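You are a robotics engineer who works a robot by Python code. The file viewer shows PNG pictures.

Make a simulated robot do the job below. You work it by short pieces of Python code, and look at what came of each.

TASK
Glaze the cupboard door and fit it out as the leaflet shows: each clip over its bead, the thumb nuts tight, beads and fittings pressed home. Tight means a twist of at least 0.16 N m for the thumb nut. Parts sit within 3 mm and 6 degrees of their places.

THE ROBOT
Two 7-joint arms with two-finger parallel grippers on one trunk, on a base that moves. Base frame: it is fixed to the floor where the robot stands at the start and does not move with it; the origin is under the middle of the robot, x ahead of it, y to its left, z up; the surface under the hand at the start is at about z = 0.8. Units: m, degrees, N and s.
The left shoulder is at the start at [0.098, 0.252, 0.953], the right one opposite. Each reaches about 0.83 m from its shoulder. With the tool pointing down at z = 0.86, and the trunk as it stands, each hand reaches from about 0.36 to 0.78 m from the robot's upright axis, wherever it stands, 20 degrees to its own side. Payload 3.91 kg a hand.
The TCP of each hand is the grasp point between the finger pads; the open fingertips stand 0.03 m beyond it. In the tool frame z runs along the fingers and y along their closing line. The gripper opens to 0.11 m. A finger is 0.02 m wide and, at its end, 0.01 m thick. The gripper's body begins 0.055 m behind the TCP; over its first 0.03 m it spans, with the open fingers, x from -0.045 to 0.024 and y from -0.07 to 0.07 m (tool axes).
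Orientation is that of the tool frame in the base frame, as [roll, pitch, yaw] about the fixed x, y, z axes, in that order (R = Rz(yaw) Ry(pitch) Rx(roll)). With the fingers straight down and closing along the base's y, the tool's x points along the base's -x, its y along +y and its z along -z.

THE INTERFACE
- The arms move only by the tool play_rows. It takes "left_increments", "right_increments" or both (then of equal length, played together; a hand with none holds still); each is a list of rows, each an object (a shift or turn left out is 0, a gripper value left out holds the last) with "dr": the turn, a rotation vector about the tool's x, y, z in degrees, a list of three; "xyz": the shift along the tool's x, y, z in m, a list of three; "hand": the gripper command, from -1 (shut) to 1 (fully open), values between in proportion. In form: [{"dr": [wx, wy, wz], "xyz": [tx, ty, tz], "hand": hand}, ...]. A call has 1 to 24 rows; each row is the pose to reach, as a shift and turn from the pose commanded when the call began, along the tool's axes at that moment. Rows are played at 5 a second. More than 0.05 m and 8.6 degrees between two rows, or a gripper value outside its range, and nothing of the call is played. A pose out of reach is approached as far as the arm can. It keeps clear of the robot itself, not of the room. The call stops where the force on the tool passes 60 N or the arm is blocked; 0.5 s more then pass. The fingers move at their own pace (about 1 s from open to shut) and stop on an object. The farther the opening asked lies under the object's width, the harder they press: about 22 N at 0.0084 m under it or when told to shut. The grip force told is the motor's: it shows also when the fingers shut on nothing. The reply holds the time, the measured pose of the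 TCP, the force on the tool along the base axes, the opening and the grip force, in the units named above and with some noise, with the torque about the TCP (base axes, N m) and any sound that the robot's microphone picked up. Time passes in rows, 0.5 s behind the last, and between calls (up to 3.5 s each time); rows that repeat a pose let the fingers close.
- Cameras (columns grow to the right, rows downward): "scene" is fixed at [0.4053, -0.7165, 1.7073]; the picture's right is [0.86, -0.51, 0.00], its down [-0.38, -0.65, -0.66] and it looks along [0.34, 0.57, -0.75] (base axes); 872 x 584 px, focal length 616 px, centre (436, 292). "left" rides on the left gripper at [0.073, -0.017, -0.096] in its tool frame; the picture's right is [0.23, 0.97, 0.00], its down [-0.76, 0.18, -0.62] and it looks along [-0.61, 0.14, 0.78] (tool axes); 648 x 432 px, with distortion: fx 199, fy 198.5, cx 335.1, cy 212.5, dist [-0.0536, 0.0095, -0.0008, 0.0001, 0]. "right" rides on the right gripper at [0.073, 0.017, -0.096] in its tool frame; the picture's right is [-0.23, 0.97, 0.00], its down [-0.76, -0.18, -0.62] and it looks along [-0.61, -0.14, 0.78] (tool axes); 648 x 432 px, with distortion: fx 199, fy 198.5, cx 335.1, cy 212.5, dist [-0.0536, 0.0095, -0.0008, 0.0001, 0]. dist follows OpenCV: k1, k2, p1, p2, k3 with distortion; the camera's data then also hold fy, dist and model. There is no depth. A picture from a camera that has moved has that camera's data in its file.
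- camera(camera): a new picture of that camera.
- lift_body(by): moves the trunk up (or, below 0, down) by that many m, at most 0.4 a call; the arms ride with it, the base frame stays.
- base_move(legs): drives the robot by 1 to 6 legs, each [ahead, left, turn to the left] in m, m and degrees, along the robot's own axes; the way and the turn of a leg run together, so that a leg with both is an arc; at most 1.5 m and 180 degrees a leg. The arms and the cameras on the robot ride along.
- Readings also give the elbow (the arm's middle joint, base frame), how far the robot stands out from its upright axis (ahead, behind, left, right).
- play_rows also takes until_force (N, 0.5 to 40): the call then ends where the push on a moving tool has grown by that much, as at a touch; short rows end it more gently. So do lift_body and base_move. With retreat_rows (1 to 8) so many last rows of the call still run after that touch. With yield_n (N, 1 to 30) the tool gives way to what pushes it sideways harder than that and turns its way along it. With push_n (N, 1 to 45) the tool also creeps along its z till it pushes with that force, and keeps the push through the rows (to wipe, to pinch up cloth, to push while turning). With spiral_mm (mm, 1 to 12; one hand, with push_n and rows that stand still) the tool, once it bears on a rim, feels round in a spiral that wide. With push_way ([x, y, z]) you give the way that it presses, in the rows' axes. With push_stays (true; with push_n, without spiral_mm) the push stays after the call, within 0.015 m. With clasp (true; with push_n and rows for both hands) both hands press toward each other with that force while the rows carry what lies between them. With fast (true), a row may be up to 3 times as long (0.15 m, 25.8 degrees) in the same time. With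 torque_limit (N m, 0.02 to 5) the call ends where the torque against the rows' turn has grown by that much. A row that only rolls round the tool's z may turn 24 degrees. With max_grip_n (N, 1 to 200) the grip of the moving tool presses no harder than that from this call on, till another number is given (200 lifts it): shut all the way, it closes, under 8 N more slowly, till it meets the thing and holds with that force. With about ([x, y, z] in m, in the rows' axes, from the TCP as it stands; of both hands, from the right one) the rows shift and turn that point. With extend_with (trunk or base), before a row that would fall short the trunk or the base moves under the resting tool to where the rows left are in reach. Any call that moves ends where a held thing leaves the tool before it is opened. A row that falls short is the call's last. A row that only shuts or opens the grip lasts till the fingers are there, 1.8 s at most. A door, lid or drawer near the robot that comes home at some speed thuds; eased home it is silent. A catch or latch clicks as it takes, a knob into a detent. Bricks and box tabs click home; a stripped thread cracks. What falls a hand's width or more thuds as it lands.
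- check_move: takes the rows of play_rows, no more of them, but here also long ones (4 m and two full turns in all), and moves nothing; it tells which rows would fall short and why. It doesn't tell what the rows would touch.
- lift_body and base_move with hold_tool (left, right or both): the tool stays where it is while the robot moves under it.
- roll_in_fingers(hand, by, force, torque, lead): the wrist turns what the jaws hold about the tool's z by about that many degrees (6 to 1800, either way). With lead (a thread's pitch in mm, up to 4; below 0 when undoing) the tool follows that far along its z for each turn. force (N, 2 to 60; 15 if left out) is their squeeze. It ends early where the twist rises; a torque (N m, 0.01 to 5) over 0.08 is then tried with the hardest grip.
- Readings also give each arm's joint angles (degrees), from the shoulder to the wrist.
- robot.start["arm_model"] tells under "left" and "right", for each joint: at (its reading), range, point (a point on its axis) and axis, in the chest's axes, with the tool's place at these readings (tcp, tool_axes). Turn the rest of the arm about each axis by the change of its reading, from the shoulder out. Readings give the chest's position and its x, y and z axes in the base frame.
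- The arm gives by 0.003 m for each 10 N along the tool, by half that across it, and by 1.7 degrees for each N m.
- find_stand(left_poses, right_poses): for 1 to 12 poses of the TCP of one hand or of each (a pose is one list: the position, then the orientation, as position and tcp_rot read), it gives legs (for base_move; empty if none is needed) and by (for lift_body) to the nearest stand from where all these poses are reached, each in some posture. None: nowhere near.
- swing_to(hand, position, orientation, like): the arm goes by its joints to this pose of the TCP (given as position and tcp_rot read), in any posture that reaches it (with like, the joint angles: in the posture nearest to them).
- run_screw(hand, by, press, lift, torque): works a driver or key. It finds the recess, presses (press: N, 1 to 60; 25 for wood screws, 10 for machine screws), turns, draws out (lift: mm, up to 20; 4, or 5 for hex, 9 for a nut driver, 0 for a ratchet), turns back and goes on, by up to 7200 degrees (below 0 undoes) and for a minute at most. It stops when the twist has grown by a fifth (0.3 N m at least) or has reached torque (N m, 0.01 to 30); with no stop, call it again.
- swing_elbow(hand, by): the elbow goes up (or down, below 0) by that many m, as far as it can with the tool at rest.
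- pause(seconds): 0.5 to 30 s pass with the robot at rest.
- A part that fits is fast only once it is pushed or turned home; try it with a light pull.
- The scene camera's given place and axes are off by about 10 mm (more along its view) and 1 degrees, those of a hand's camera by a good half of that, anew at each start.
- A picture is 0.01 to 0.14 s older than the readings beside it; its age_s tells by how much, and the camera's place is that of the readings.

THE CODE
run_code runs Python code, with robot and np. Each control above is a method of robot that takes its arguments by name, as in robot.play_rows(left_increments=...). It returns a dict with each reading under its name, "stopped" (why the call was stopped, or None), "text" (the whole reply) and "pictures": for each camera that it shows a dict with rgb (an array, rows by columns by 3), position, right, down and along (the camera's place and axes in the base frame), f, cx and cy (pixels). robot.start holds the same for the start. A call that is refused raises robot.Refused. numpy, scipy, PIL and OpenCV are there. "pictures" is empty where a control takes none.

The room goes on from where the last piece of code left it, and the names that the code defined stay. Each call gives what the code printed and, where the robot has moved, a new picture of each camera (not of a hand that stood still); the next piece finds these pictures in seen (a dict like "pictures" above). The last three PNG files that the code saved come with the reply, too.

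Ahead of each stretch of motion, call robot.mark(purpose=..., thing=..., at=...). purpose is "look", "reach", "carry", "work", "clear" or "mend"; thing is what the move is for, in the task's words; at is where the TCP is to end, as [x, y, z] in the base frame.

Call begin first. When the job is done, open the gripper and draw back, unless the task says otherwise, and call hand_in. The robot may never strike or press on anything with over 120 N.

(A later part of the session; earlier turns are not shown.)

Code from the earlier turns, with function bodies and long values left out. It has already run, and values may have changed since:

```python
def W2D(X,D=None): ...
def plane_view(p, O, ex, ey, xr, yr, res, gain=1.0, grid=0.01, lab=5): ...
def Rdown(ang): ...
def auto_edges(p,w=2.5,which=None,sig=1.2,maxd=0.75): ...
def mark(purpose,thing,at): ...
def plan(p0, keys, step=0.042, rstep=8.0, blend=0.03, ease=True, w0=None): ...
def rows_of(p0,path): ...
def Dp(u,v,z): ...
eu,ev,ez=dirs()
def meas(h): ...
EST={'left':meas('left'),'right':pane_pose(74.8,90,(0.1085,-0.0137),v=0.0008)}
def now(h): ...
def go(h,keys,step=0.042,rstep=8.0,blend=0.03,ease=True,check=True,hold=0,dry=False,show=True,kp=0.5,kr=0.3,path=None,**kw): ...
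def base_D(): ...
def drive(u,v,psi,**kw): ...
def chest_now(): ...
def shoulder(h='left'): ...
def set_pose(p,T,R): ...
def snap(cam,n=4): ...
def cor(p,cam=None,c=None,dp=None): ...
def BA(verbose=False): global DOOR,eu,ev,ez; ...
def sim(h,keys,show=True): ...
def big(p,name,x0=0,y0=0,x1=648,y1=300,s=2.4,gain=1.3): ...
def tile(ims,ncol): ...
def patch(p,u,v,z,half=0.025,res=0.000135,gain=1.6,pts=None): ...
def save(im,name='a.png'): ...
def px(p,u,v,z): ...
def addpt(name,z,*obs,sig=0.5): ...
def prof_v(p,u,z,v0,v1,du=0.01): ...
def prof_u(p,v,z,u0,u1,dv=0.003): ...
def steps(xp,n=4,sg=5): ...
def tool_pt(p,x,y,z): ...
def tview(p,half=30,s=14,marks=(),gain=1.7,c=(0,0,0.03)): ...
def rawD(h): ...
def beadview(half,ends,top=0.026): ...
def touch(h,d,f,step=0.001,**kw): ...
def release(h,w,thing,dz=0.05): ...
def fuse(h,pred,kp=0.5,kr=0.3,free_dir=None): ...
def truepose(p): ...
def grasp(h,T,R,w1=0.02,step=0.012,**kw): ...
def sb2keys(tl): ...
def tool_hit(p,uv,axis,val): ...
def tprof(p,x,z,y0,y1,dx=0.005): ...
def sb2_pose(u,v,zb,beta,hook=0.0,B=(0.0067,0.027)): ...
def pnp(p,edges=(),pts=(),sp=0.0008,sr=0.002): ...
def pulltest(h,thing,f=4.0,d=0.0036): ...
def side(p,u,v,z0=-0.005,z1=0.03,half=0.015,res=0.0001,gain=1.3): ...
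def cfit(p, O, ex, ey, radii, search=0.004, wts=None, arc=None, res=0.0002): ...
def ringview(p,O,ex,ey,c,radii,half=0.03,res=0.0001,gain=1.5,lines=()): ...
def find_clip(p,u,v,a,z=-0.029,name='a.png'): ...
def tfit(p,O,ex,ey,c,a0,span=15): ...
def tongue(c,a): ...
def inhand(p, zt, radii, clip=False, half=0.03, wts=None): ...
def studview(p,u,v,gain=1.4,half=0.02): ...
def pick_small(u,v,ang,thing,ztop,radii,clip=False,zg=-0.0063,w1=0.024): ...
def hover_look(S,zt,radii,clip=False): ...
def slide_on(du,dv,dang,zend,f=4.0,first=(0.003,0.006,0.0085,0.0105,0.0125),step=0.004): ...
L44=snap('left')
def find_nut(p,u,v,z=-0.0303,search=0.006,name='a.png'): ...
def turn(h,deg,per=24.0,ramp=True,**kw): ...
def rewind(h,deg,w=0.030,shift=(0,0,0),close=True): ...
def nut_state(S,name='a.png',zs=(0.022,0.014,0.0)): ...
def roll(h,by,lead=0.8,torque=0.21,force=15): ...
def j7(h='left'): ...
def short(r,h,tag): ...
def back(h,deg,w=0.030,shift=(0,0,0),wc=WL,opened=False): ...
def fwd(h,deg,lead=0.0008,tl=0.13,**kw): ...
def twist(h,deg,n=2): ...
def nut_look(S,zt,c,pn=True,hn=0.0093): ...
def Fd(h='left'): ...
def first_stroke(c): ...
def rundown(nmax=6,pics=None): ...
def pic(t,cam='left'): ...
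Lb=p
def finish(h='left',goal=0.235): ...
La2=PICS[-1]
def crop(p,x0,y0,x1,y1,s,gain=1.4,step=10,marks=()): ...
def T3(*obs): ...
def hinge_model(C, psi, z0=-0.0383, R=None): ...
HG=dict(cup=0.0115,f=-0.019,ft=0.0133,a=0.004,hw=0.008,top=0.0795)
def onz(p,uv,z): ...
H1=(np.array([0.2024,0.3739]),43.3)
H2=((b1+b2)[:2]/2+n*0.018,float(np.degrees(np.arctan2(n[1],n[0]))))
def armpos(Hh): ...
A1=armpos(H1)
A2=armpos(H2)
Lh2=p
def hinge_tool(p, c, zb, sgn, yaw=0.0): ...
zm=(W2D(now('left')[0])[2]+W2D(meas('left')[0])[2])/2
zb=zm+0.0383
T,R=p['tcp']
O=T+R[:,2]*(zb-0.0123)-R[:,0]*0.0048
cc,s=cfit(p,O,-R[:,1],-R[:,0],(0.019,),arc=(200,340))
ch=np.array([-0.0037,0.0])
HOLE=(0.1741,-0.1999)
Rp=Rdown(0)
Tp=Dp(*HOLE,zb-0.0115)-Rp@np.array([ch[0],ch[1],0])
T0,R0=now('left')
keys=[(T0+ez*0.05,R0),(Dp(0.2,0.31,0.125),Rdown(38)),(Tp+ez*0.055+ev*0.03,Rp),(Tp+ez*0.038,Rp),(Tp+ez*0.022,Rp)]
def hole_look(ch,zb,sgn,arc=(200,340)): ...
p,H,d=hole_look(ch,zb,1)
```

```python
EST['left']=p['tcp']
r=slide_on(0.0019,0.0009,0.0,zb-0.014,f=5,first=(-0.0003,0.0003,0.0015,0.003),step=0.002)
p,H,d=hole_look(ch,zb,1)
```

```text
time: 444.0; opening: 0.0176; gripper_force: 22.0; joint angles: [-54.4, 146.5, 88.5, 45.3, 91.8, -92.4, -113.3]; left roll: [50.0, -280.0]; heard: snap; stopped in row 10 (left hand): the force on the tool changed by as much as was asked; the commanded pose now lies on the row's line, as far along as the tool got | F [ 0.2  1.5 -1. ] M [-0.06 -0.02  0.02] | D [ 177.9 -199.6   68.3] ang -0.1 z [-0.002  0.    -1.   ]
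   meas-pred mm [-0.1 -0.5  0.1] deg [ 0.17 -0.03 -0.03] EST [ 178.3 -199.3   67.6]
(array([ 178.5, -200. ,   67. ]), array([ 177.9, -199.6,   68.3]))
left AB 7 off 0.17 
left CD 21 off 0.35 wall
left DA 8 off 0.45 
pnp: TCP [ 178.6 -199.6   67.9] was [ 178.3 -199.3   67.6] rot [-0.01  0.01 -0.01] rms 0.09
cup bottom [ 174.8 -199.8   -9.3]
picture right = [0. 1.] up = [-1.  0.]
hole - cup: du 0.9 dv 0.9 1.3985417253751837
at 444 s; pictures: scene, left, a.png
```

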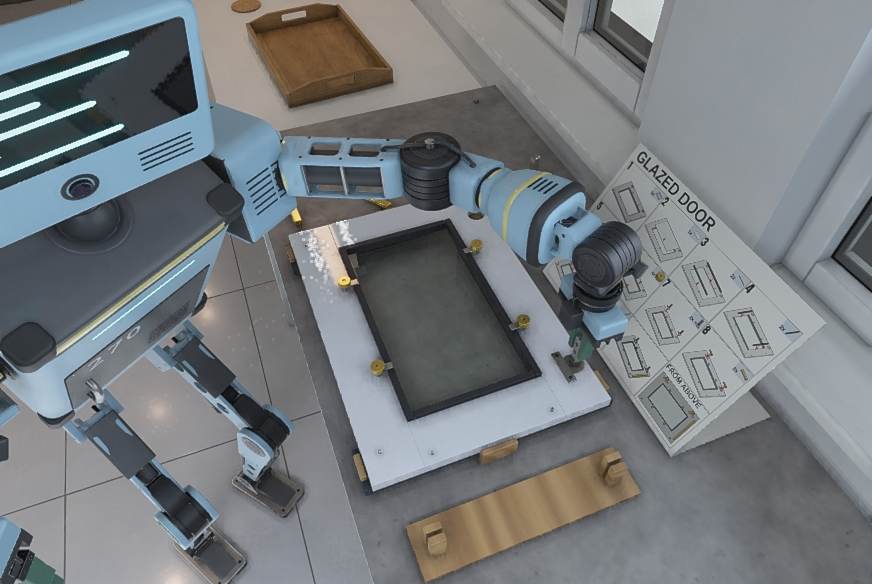

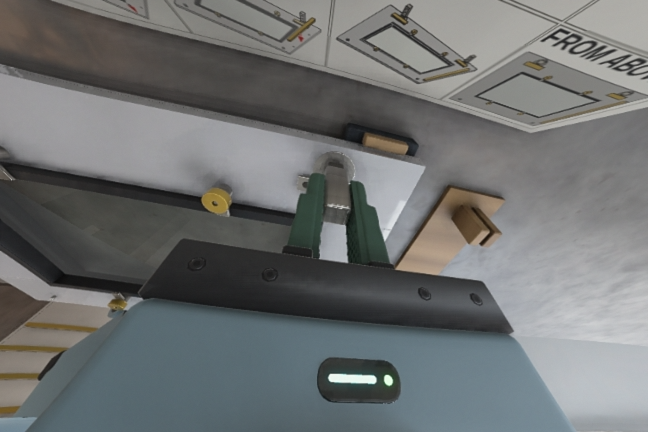

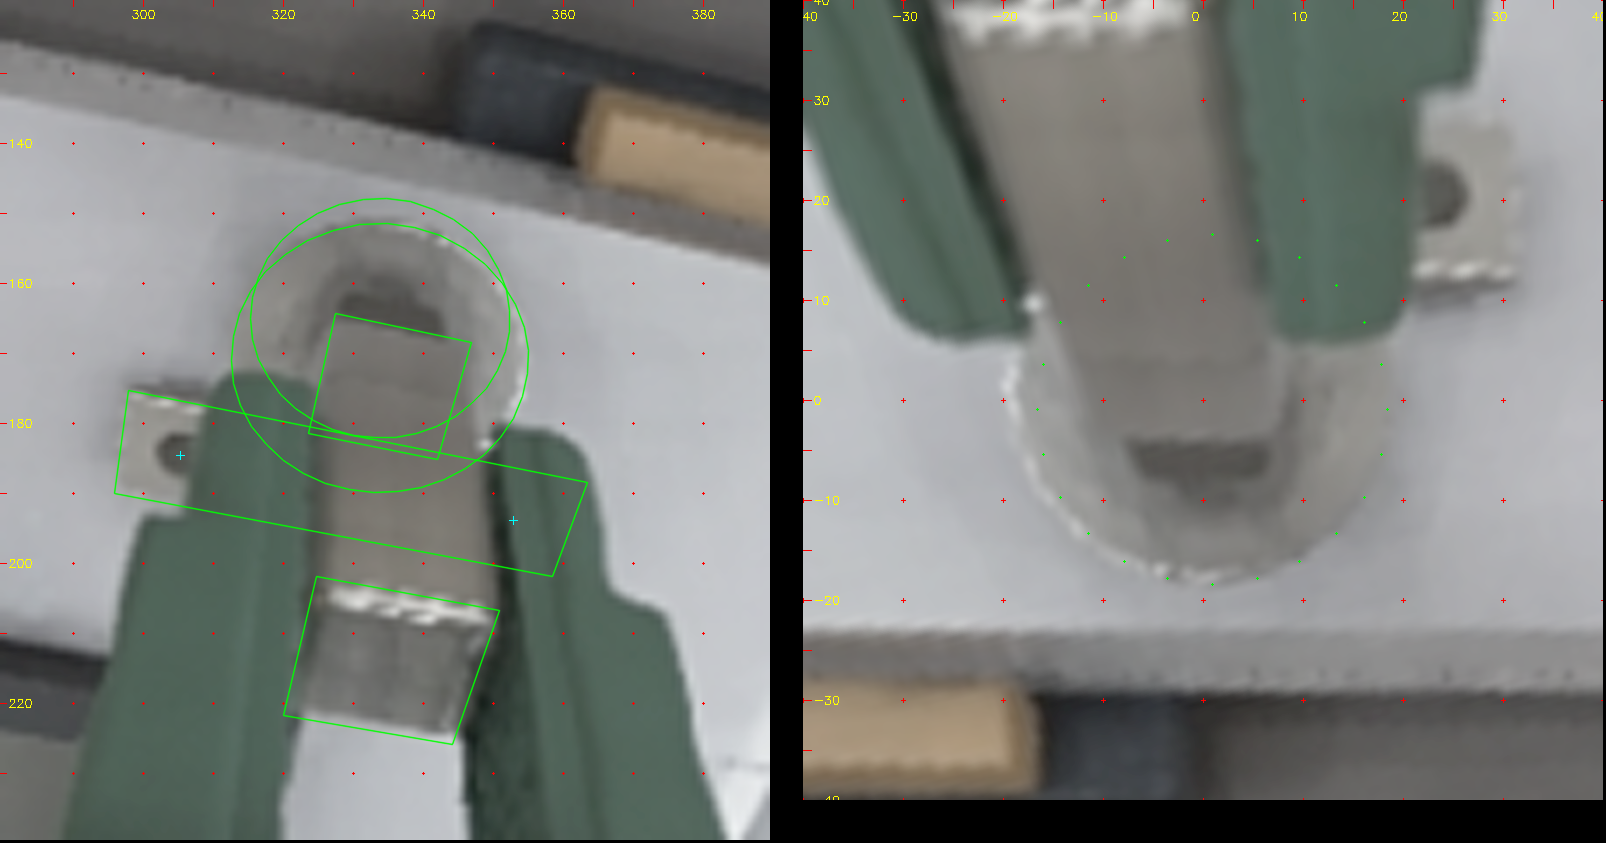

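```python
mark('work','hinge',now('left')[0])
z0=W2D(meas('left')[0])[2]
r=touch('left',-ez*0.007,11,step=0.0014)
print('sank',(z0-W2D(meas('left')[0])[2])*1000)
r=pulltest('left','hinge',f=4.0)
```

```text
time: 445.8; opening: 0.0176; gripper_force: 21.9; joint angles: [-54.3, 146.6, 88.3, 45.1, 91.9, -92.4, -113.4]; left roll: [50.0, -280.0]; stopped in row 5 (left hand): the force on the tool changed by as much as was asked; the commanded pose now lies on the row's line, as far along as the tool got | F [0.4 3.9 0.1] M [-0.12  0.01 -0.03] | D [ 177.9 -199.6   68.3] ang -0.1 z [ 0.  0. -1.]
   meas-pred mm [-0.1 -0.5 -0. ] deg [ 0.18 -0.08 -0.03] EST [ 178.3 -199.3   67.6]
sank 0.007395112801455994
time: 447.3; opening: 0.0176; gripper_force: 22.2; joint angles: [-54.3, 146.5, 88.2, 45.5, 92.0, -92.3, -113.2]; left roll: [50.0, -280.0]; stopped in row 4 (left hand): the force on the tool changed by as much as was asked; the commanded pose now lies on the row's line, as far along as the tool got | F [ 3.2  1.7 -1. ] M [-0.07 -0.02 -0.09] | D [ 177.8 -199.6   68.3] ang -0.1 z [ 0.  0. -1.]
   meas-pred mm [-0.2 -0.5 -0. ] deg [ 0.17 -0.1  -0.02] EST [ 178.3 -199.3   67.6]
pull: rose -0.0 mm
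at 447 s; pictures: scene
```

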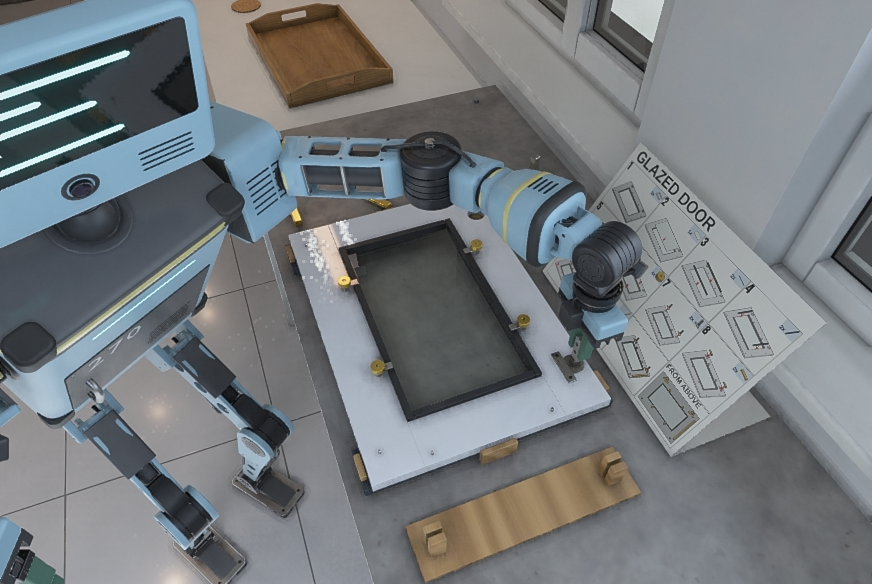

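```python
print([(j['range']) for j in robot.start['arm_model']['left']['joints']] if 'joints' in robot.start['arm_model']['left'] else robot.start['arm_model']['left'])
T0,R0=now('left'); Rg=Rdown(H2[1]+180)
keys=[(T0+ez*0.05,R0),(Dp(0.2,-0.1,0.135),Rdown(20)),(Dp(A2[0]-0.03,A2[1]-0.06,0.12),Rdown(100)),(Dp(*A2,0.10),Rg),(Dp(*A2,0.047),Rg)]
Q,E,W=sim('left',keys); print(np.degrees(Q[::3]).round()); print(np.array([W2D(w[3]) for w in W[::3]]).round(2))
go('left',keys,dry=True);
```

```text
{'at': [165.56, 39.05, -76.69, 103.85, 130.66, -115.17, 77.95], 'range': [[-66.0, 170.0], [-23.0, 147.0], [-147.0, 147.0], [2.0, 144.0], [-164.0, 164.0], [-115.0, 115.0], [-172.0, 172.0]], 'point': [[0.02, 0.182, 0.0], [0.02, 0.252, 0.0], [0.0393, 0.3149, 0.0751], [0.0823, 0.439, 0.2698], [0.0762, 0.365, 0.3408], [0.0523, 0.1802, 0.4353], [0.0864, 0.1802, 0.3922]], 'axis': [[0.0, -1.0, 0.0], [-0.9684, 0.0, 0.2493], [-0.1936, -0.6301, -0.752], [0.9786, -0.1787, -0.1022], [0.1143, 0.8845, -0.4523], [-0.7675, -0.2104, -0.6056], [-0.6195, 0.0007, 0.785]], 'slides': [False, False, False, False, False, False, False], 'tcp': [0.17, 0.1801, 0.2862], 'tool_axes': [[-0.785, -0.0017, -0.6195], [-0.0009, 1.0, -0.0016], [0.6195, -0.0007, -0.785]]}
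ik err [0. 0. 0. 0. 0. 0. 0. 0. 0. 0. 0. 0. 0. 0. 0. 0. 0. 0.] end [-17. 104.  27.  42. 114. -82. -53.] elbow [0.04 0.33 0.27]
[[ -51.  147.   87.   44.   94.  -94. -114.]
 [ -34.  133.   62.   62.  109.  -90.  -95.]
 [ -22.  121.   49.   70.  110.  -88.  -79.]
 [ -11.  113.   37.   70.  108.  -88.  -65.]
 [   0.  107.   25.   63.  107.  -89.  -55.]
 [  -6.  106.   21.   44.  112.  -87.  -52.]]
[[0.03 0.07 0.26]
 [0.05 0.16 0.32]
 [0.05 0.24 0.32]
 [0.04 0.3  0.32]
 [0.04 0.33 0.31]
 [0.04 0.33 0.29]]
18 rows: left hand would fall short: row 1 (row 1: joint 2 at its end (1 is at the shoulder); short by 0.01 m and 0.0 degrees; another posture of the arm reaches the last pose; with extend_with the robot looks for a place from which the rows are in reach)
at 447 s; pictures: scene
```

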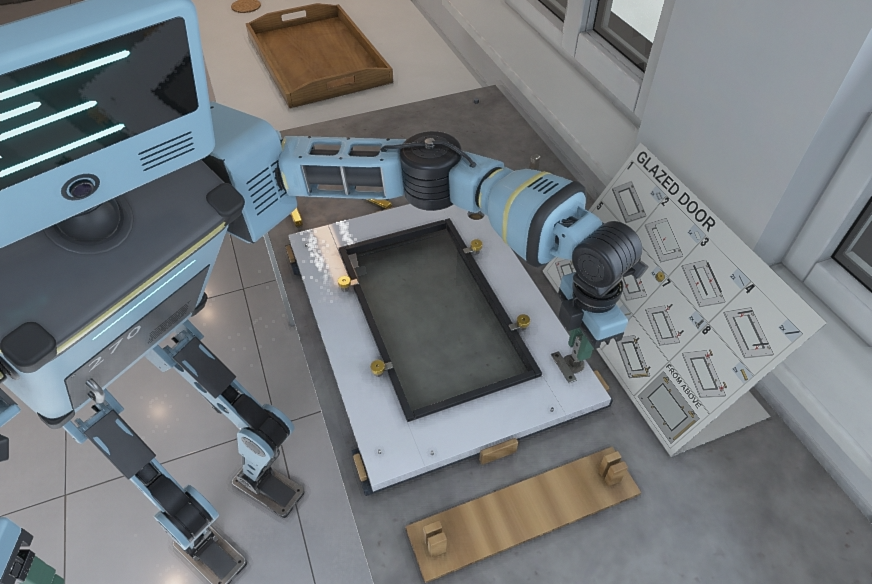

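```python
for name,dv in (('up',ez),('up+u',ez+0.5*eu),('up-u',ez-0.5*eu),('up+v',ez+0.15*ev),('up+u+v',ez+0.4*eu+0.1*ev)):
    for st in (0.008,0.025):
        n=int(round(0.05/st)); path=[(T0+dv*0.05*k/n,R0,None) for k in range(1,n+1)]
        print(name,st,robot.check_move(left_increments=rows_of((T0,R0),path))['text'][:150])
```

```text
up 0.008 left hand would fall short: row 3, 4, 5, 6 (row 3: joint 2 at its end (1 is at the shoulder); short by 0.008 m and 0.0 degrees; another posture of the
up 0.025 left hand would fall short: row 1, 2 (row 1: joint 2 at its end (1 is at the shoulder); short by 0.009 m and 0.0 degrees; another posture of the arm r
up+u 0.008 left hand would fall short: row 1, 2, 3, 4, 5, 6 (row 1: joint 2 at its end (1 is at the shoulder); short by 0.006 m and 0.0 degrees; another posture 
up+u 0.025 left hand would fall short: row 1, 2 (row 1: joint 2 at its end (1 is at the shoulder); short by 0.025 m and 0.0 degrees; another posture of the arm r
up-u 0.008 every row is in reach
up-u 0.025 every row is in reach
up+v 0.008 every row is in reach
up+v 0.025 every row is in reach
up+u+v 0.008 left hand would fall short: row 2, 3, 4, 5, 6 (row 2: joint 2 at its end (1 is at the shoulder); short by 0.007 m and 0.0 degrees; another posture of 
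up+u+v 0.025 left hand would fall short: row 1, 2 (row 1: joint 2 at its end (1 is at the shoulder); short by 0.02 m and 0.0 degrees; another posture of the arm re
at 447 s; pictures: scene
```

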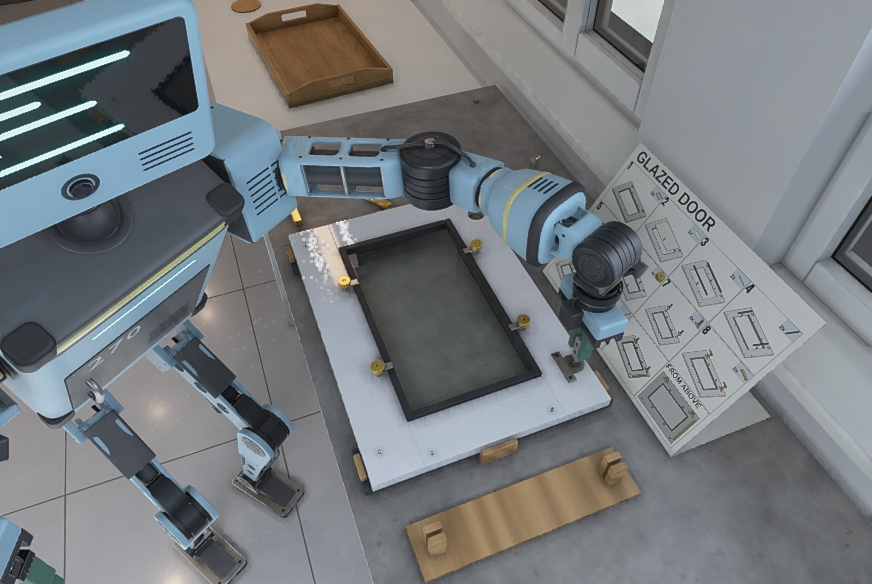

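```python
release('left',0.042,'hinge')
T0,R0=now('left'); Rg=Rdown(H2[1]+180)
mark('reach','hinge',Dp(*A2,0.047))
keys=[(T0+ez*0.048-eu*0.022,R0,0.042),(Dp(0.17,-0.1,0.13),Rdown(22),0.04),(Dp(A2[0]-0.02,A2[1]-0.05,0.115),Rdown(102),0.04),(Dp(*A2,0.095),Rg,0.04),(Dp(*A2,0.053),Rg,0.04)]
r=go('left',keys,blend=0.016)
p=snap('left'); Lh3=p
save(crop(p,260,120,420,280,6,marks=hinge_model(*H2)))
```

```text
time: 447.9; mean force: [1.23, 0.14, -0.62]; opening: 0.0418; gripper_force: 0.0; joint angles: [-54.3, 146.5, 88.2, 45.6, 92.0, -92.3, -113.0]; left roll: [50.0, -280.0] | F [-0.2 -0.2 -0.9] M [0.01 0.   0.02] | D [ 175.6 -199.9   68.1] ang -0.1 z [ 0.  0. -1.]
time: 452.0; opening: 0.0406; gripper_force: 0.1; joint angles: [-48.2, 100.0, 81.0, 40.9, 90.3, -91.8, -51.8]; left roll: [120.0, -220.0] | F [ 0.1 -0.4  0. ] M [ 0.02 -0.02 -0.01] | D [348.6 281.4  57.5] ang 112.4 z [-0.001  0.007 -1.   ]
   meas-pred mm [ 1.  -1.3  3.5] deg [ 0.46  0.1  -0.07] EST [347.8 281.6  56.3]
at 452 s; pictures: scene, left, a.png
```

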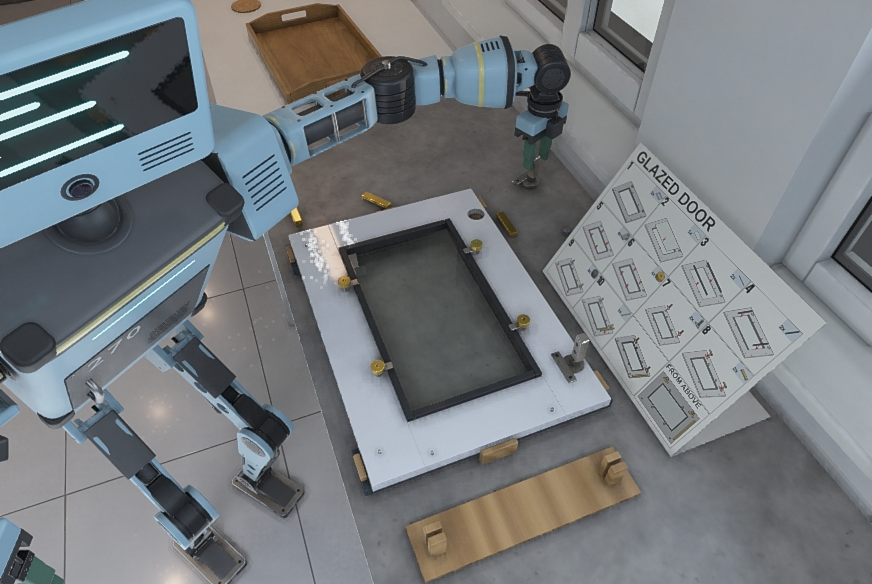

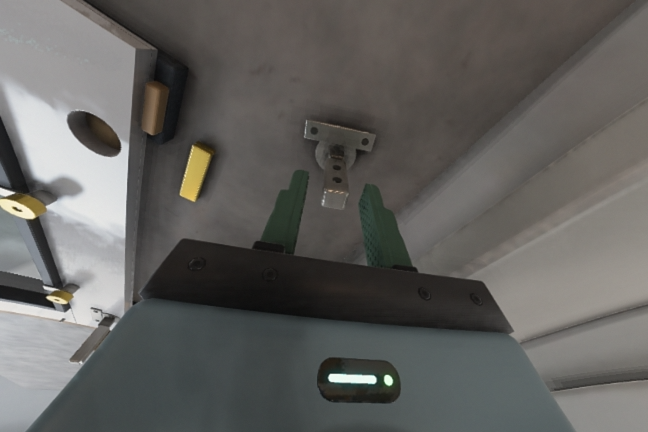

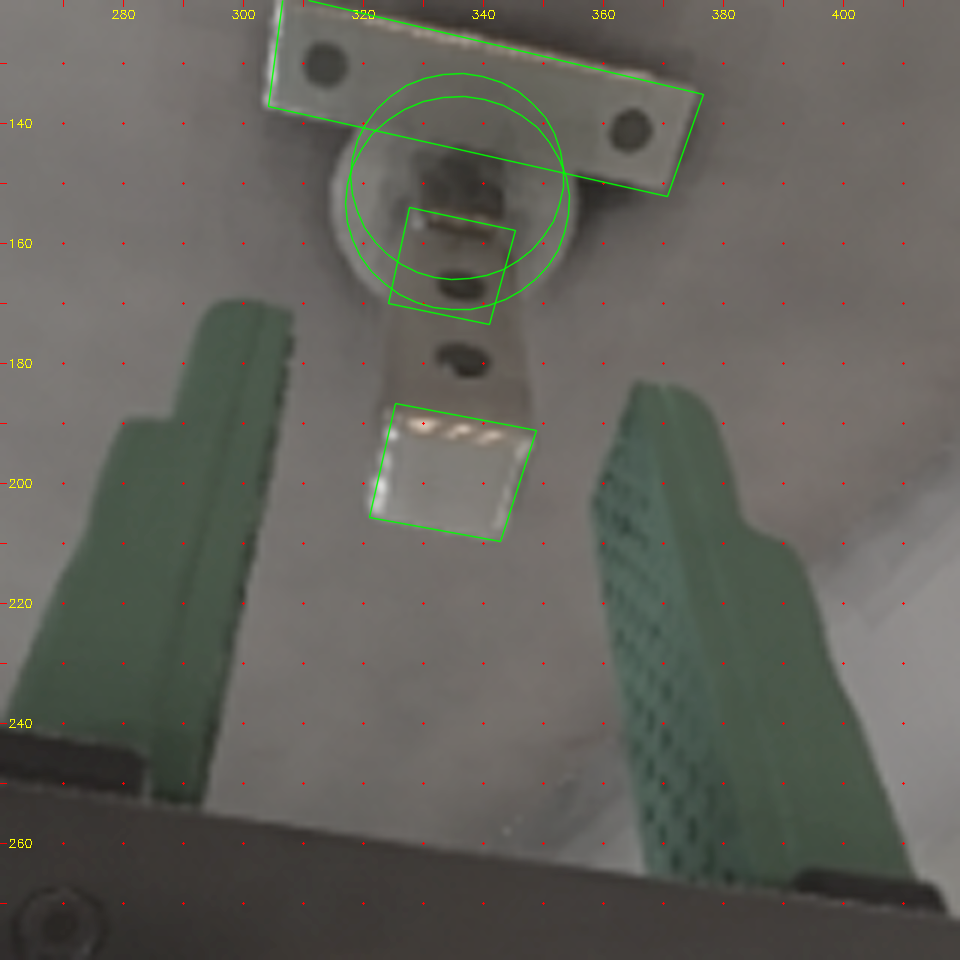

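```python
r=grasp('left',Dp(A2[0]-0.0002,A2[1]+0.0003,0.046),Rdown(H2[1]+180),w1=0.026,step=0.005)
p=snap('left'); Lh4=p
zm=(W2D(now('left')[0])[2]+W2D(meas('left')[0])[2])/2; zb=zm+0.0383
def screws_tool(p,zb,sgn,c0):
    T,R=p['tcp']; out=[]
    for sy in (1,-1):
        o=np.array([c0[0]-sgn*0.018,c0[1]+sy*0.023]); O=T+R@np.array([o[0],o[1],zb-0.0136])
        cc,s=cfit(p,O,R[:,0],R[:,1],(0.0031,),search=0.003); out.append(o+cc)
    m=(out[0]+out[1])/2; d=out[0]-out[1]; yaw=np.degrees(np.arctan2(-d[0],d[1])); n=sgn*np.array([np.cos(np.radians(yaw)),np.sin(np.radians(yaw))])
    print('screws',np.round(np.array(out)*1000,1),'spacing',np.linalg.norm(d)*1000,'yaw',yaw); return m+n*0.018,yaw
ch,yw=screws_tool(p,zb,-1,(0.0048,0)); print(ch*1000,zb)
save(crop(p,280,110,390,230,7,marks=hinge_tool(p,ch,zb,-1,yw)))
```

```text
time: 453.5; opening: 0.0176; gripper_force: 22.0; joint angles: [-49.6, 99.7, 80.2, 41.4, 91.8, -90.1, -51.6]; left roll: [120.0, -220.0] | F [0.7 0.1 0. ] M [ 0.01  0.01 -0.03] | D [347.6 281.   44.9] ang 112.4 z [-0.     0.006 -1.   ]
   meas-pred mm [ 0.5 -1.7 -1.5] deg [0.4  0.11 0.  ] EST [347.3 281.5  45. ]
screws [[ 23.1  23.3]
 [ 23.3 -22.7]] spacing 46.000434780553974 yaw 0.24911051515291213
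[5.20017013 0.22173987] 0.08308390456520687
at 454 s; pictures: scene, left, a.png
```

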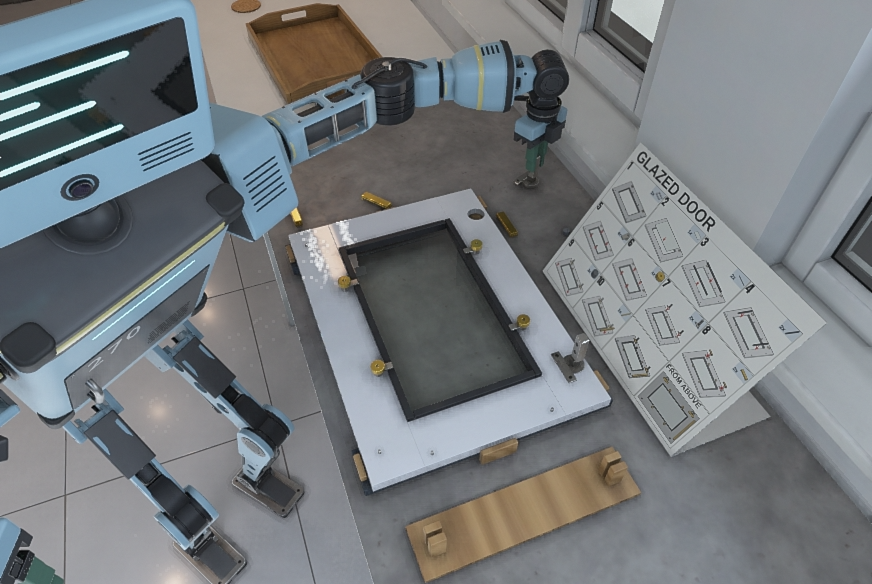

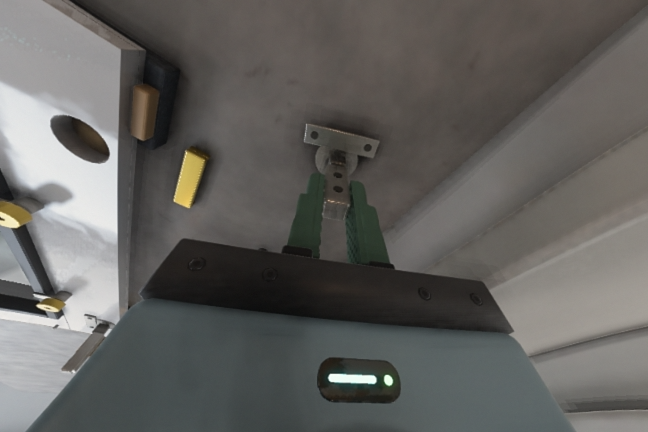

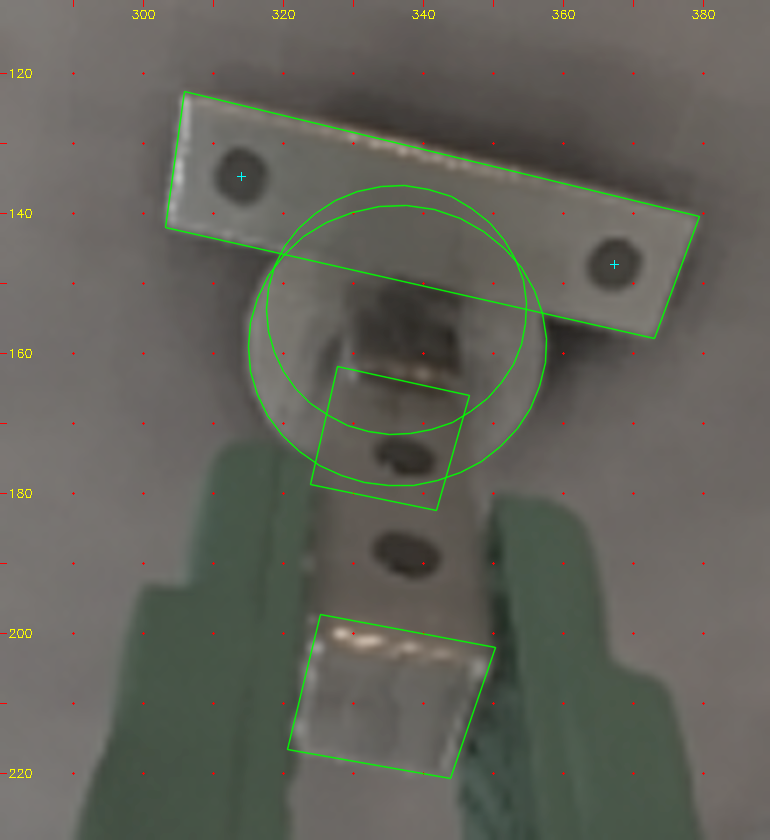

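```python
HOLE=(0.1746,0.2003); Rp=Rdown(180); Tp=Dp(*HOLE,zb-0.0105)-Rp@np.array([ch[0],ch[1],0])
mark('carry','hinge',Tp)
T0,R0=now('left')
keys=[(T0+ez*0.035-eu*0.004,R0),(Dp(0.285,0.255,0.118),Rdown(132)),(Tp+ez*0.046,Rdown(176)),(Tp+ez*0.024,Rp)]
path=plan(now('left'),keys,blend=0.02)+[(Tp+ez*d,Rp,None) for d in (0.020,0.018,0.017)]
r=go('left',[],path=path)
p,H,d=hole_look(ch,zb,-1)
print('by door edges: du %.1f dv %.1f'%((HOLE[0]-H[0])*1000,(HOLE[1]-H[1])*1000)); print(screws_tool(p,zb,-1,ch))
```

```text
time: 456.5; opening: 0.0176; gripper_force: 21.8; joint angles: [-36.2, 79.4, 80.8, 101.7, 88.3, -102.7, 55.8]; left roll: [220.0, -110.0] | F [-0.  -0.3 -0.5] M [-0.01  0.01  0.01] | D [180.4 202.2  89.7] ang 179.6 z [ 0.004  0.003 -1.   ]
   meas-pred mm [ 0.1  2.  -0.1] deg [ 0.21 -0.2  -0.42] EST [179.9 201.7  89.5]
left BC 13 off 0.04 
left CD 23 off 0.14 
pnp: TCP [180.3 201.5  89.7] was [179.9 201.7  89.5] rot [ 0.04 -0.04 -0.1 ] rms 0.28
cup bottom [175.2 201.9   6.6]
picture right = [-0. -1.] up = [ 1. -0.]
hole - cup: du -2.7 dv -4.0 0.8095410323838677
by door edges: du -0.6 dv -1.6
screws [[ 23.1  23.2]
 [ 23.2 -22.7]] spacing 45.90010893233261 yaw 0.12482720884886477
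(array([0.00515021, 0.00023252]), np.float64(0.12482720884886477))
at 457 s; pictures: scene, left, a.png
```

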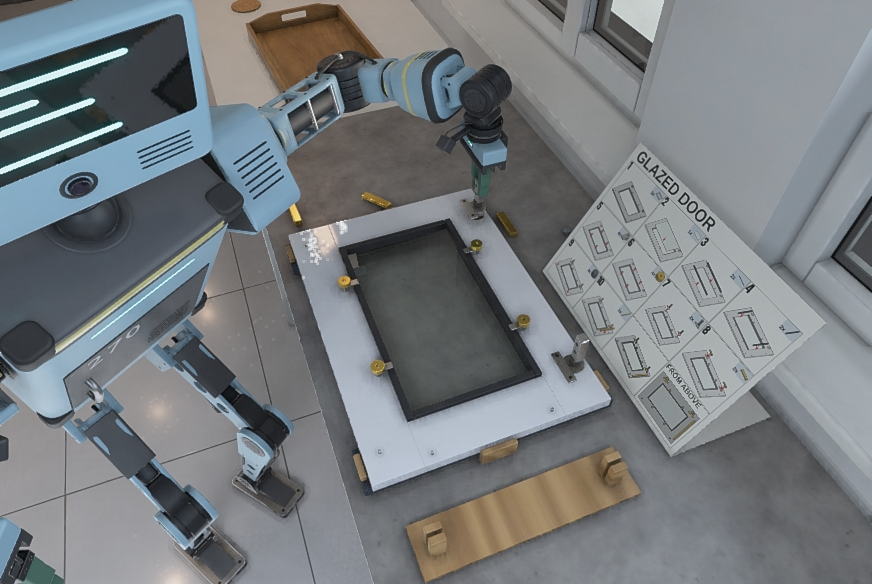

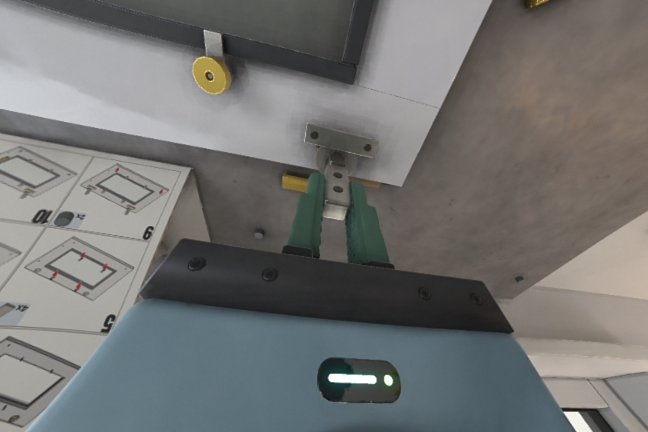

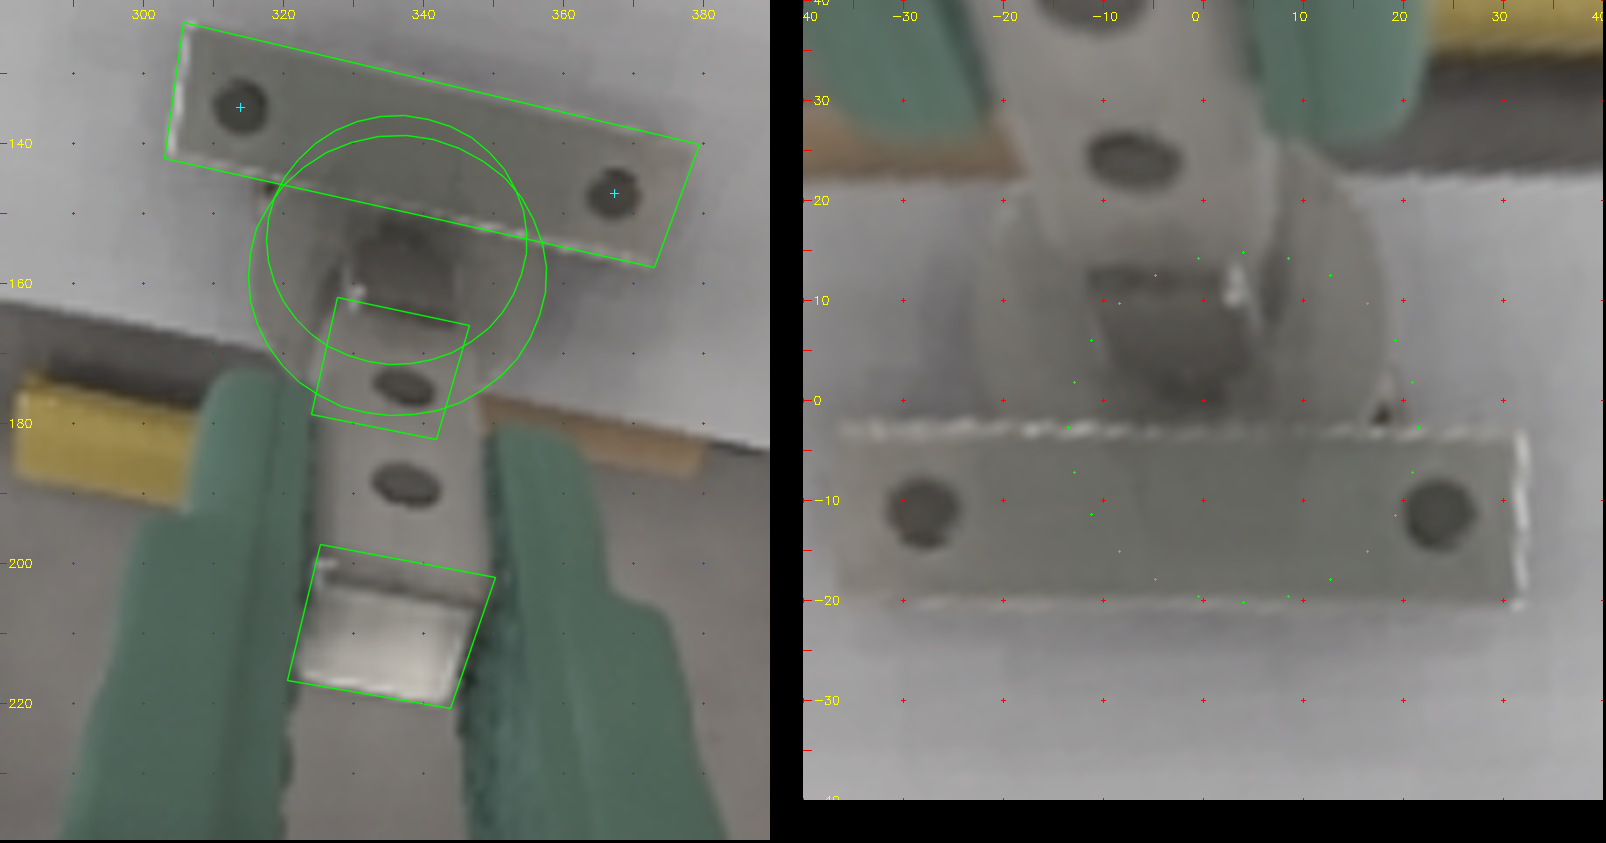

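```python
EST['left']=p['tcp']
r=slide_on(-0.0005,-0.0015,0.3,zb-0.015,f=5,first=(0.0015,0.003,0.005,0.007),step=0.002)
p,H,d=hole_look(ch,zb,-1)
print('by door edges: du %.1f dv %.1f'%((HOLE[0]-H[0])*1000,(HOLE[1]-H[1])*1000))
```

```text
time: 459.2; opening: 0.0176; gripper_force: 21.8; joint angles: [-36.6, 79.0, 78.3, 102.0, 88.0, -99.8, 56.3]; left roll: [220.0, -110.0]; heard: snap; stopped in row 11 (left hand): the force on the tool changed by as much as was asked; the commanded pose now lies on the row's line, as far along as the tool got | F [ 1.4  1.3 -1.3] M [ 0.05  0.07 -0.04] | D [180.3 202.2  71.6] ang -180.0 z [ 0.    -0.002 -1.   ]
   meas-pred mm [ 0.6  1.8 -0. ] deg [-0.21  0.12 -0.07] EST [179.8 200.   71.7]
(array([180.4, 201.4,  71.7]), array([180.3, 202.2,  71.6]))
left BC 13 off 0.13 
left CD 19 off 0.44 
pnp: TCP [180.  200.1  71.8] was [179.8 200.   71.7] rot [-0.01 -0.01  0.03] rms 0.09
cup bottom [174.9 200.4 -11.3]
picture right = [ 0. -1.] up = [1. 0.]
hole - cup: du 2.6 dv -2.8 0.8777588234532308
by door edges: du -0.3 dv -0.1
at 459 s; pictures: scene, left, a.png
```

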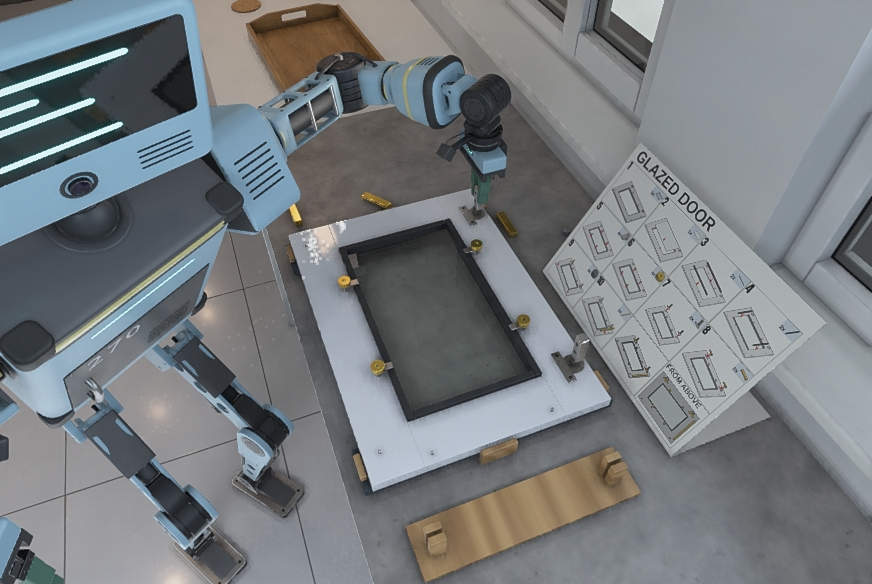

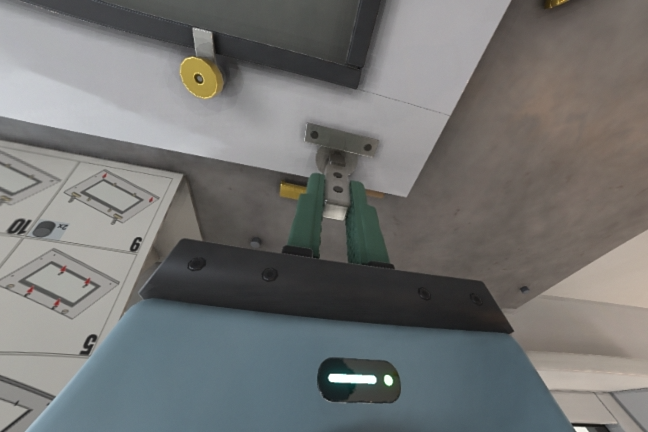

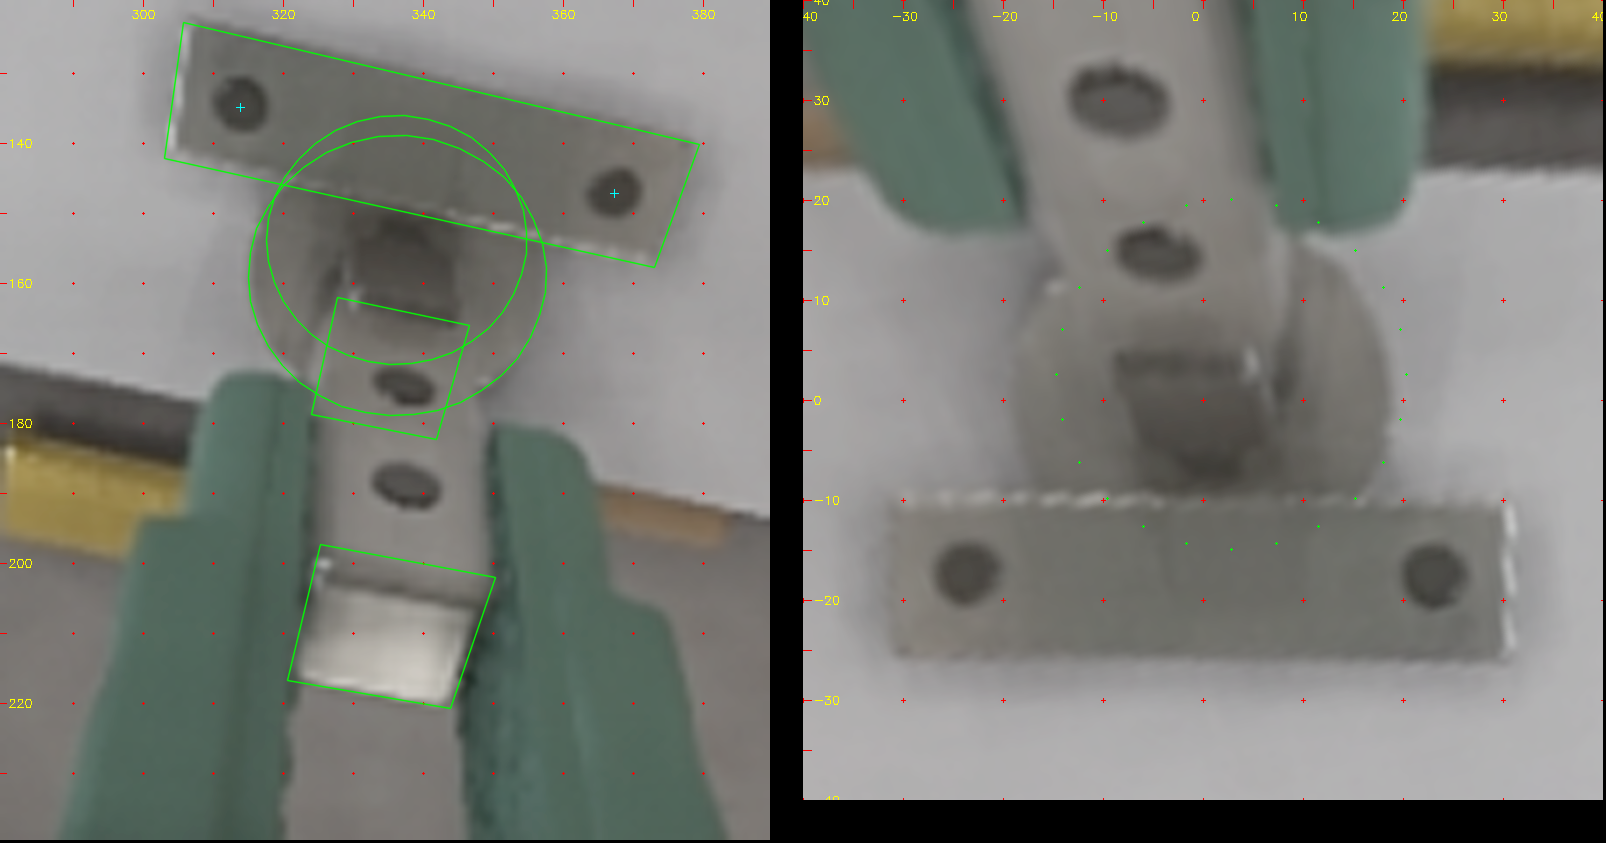

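```python
r=pulltest('left','hinge',f=4.0)
ims=[crop(Lb,170,60,300,145,5),crop(L44,245,60,315,180,5),crop(Lh4,160,135,230,220,6)]
save(tile(ims,3),'a.png')
ims=[crop(pic(160.5),100,100,235,170,5),crop(pic(162.2),65,110,215,190,5),crop(pic(149.1),380,200,440,260,6)]
save(tile(ims,3),'b.png')
```

```text
time: 460.3; opening: 0.0176; gripper_force: 21.8; joint angles: [-36.5, 79.0, 78.2, 102.0, 88.0, -99.8, 56.3]; left roll: [220.0, -110.0]; stopped in row 3 (left hand): the force on the tool changed by as much as was asked; the commanded pose now lies on the row's line, as far along as the tool got | F [0.7 2.2 0. ] M [ 0.06  0.07 -0.05] | D [180.3 202.2  71.6] ang -180.0 z [ 0.    -0.002 -1.   ]
   meas-pred mm [0.6 1.8 0. ] deg [-0.21  0.12 -0.07] EST [179.8 200.   71.7]
pull: rose 0.0 mm
at 460 s; pictures: scene, a.png
```

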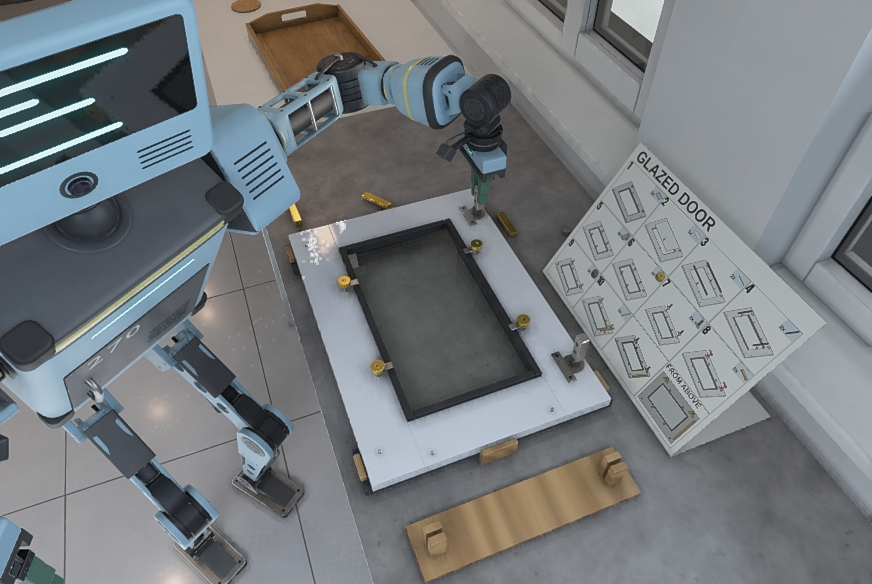

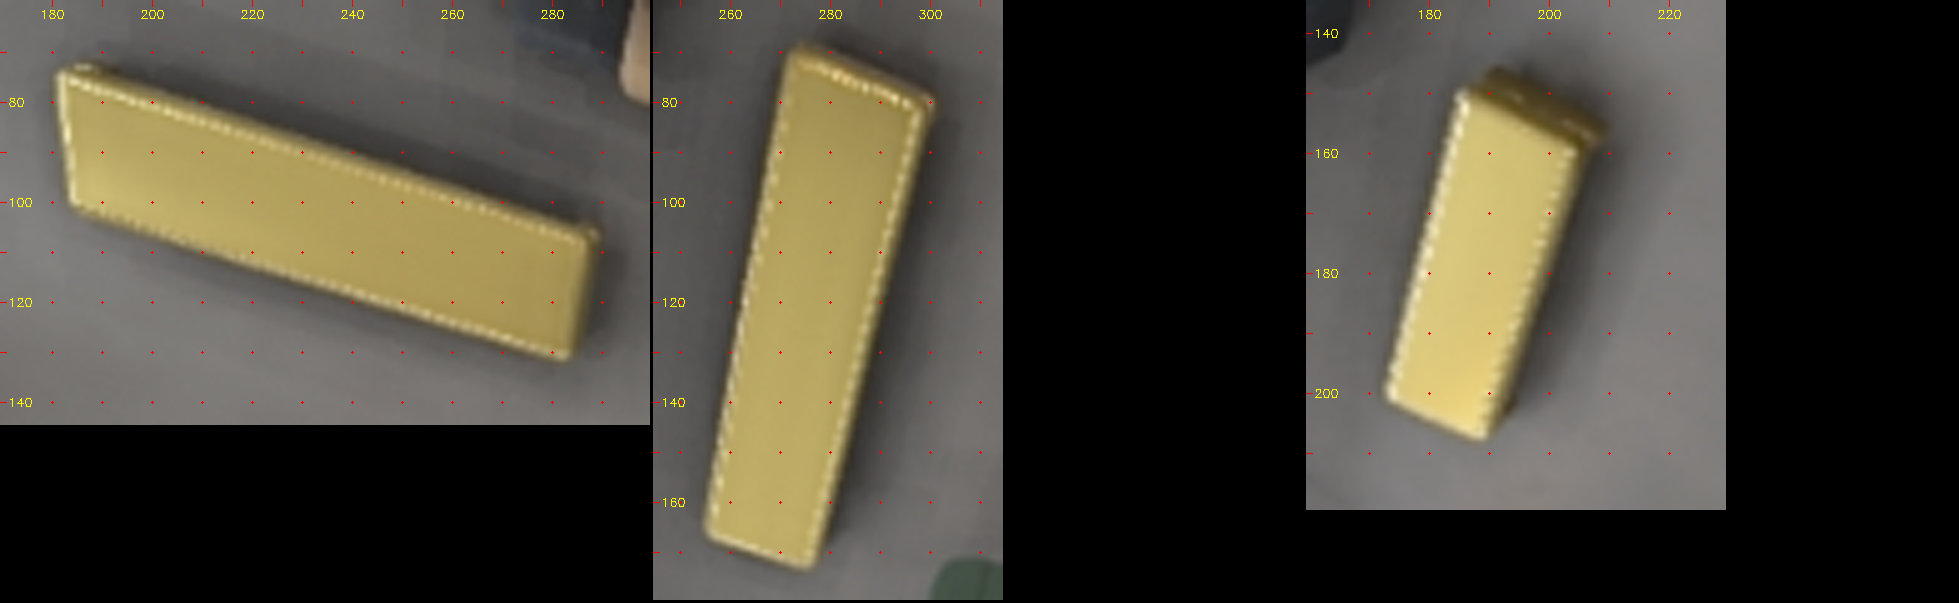

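```python
k1=T3((Lb,(181,73.7)),(L44,(255,167)),(Lh4,(172.5,201)))
k2=T3((Lb,(184,101.5)),(L44,(276,173.5)),(Lh4,(189,207.7)))
k3=T3((Lb,(283.3,131.5)),(L44,(299,81)),(Lh4,(205,159)))
k4=T3((Lb,(287.8,107.5)),(L44,(271.5,70)),(Lh4,(185,148.7)))
print((k1+k2+k3+k4)/4*1000)
ims=[crop(pic(160.5),100,100,235,170,5),crop(pic(162.2),65,110,215,190,5),crop(pic(427.6),150,90,225,180,5)]
save(tile(ims,3),'b.png')
ims=[plane_view(q,Dp(0.2395,0.2165,-0.0383),eu,ez,(-0.02,0.02),(-0.005,0.02),0.00007,1.6,grid=0.002,lab=2) for q in (Lh4,La2,Lh2)]+[plane_view(q,Dp(0.2485,0.183,-0.0383),ev,ez,(-0.04,0.04),(-0.005,0.02),0.00014,1.6,grid=0.002,lab=2) for q in (Lh4,Lh3)]+[plane_view(pic(427.6),Dp(0.2395,0.149,-0.0383),eu,ez,(-0.02,0.02),(-0.005,0.02),0.00007,1.6,grid=0.002,lab=2)]
save(tile(ims,3),'a.png')
```

```text
[229.8 149.4 -26.5] [array([-2. ,  0.4]), array([-1. , -1.2]), array([ 0.8, -0.2])]
[246.4 149.1 -27.3] [array([-1.4,  0.4]), array([-0.9, -1.1]), array([0.7, 0. ])]
[247.1 217.1 -29.1] [array([-0.8,  0.2]), array([-1.3, -1.5]), array([0.8, 0.3])]
[229.8 217.3 -28.3] [array([-1.2, -0. ]), array([-1.6, -2.3]), array([1.2, 0.5])]
[238.2669568  183.2415163  -27.80708376]
at 460 s; pictures: a.png
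```

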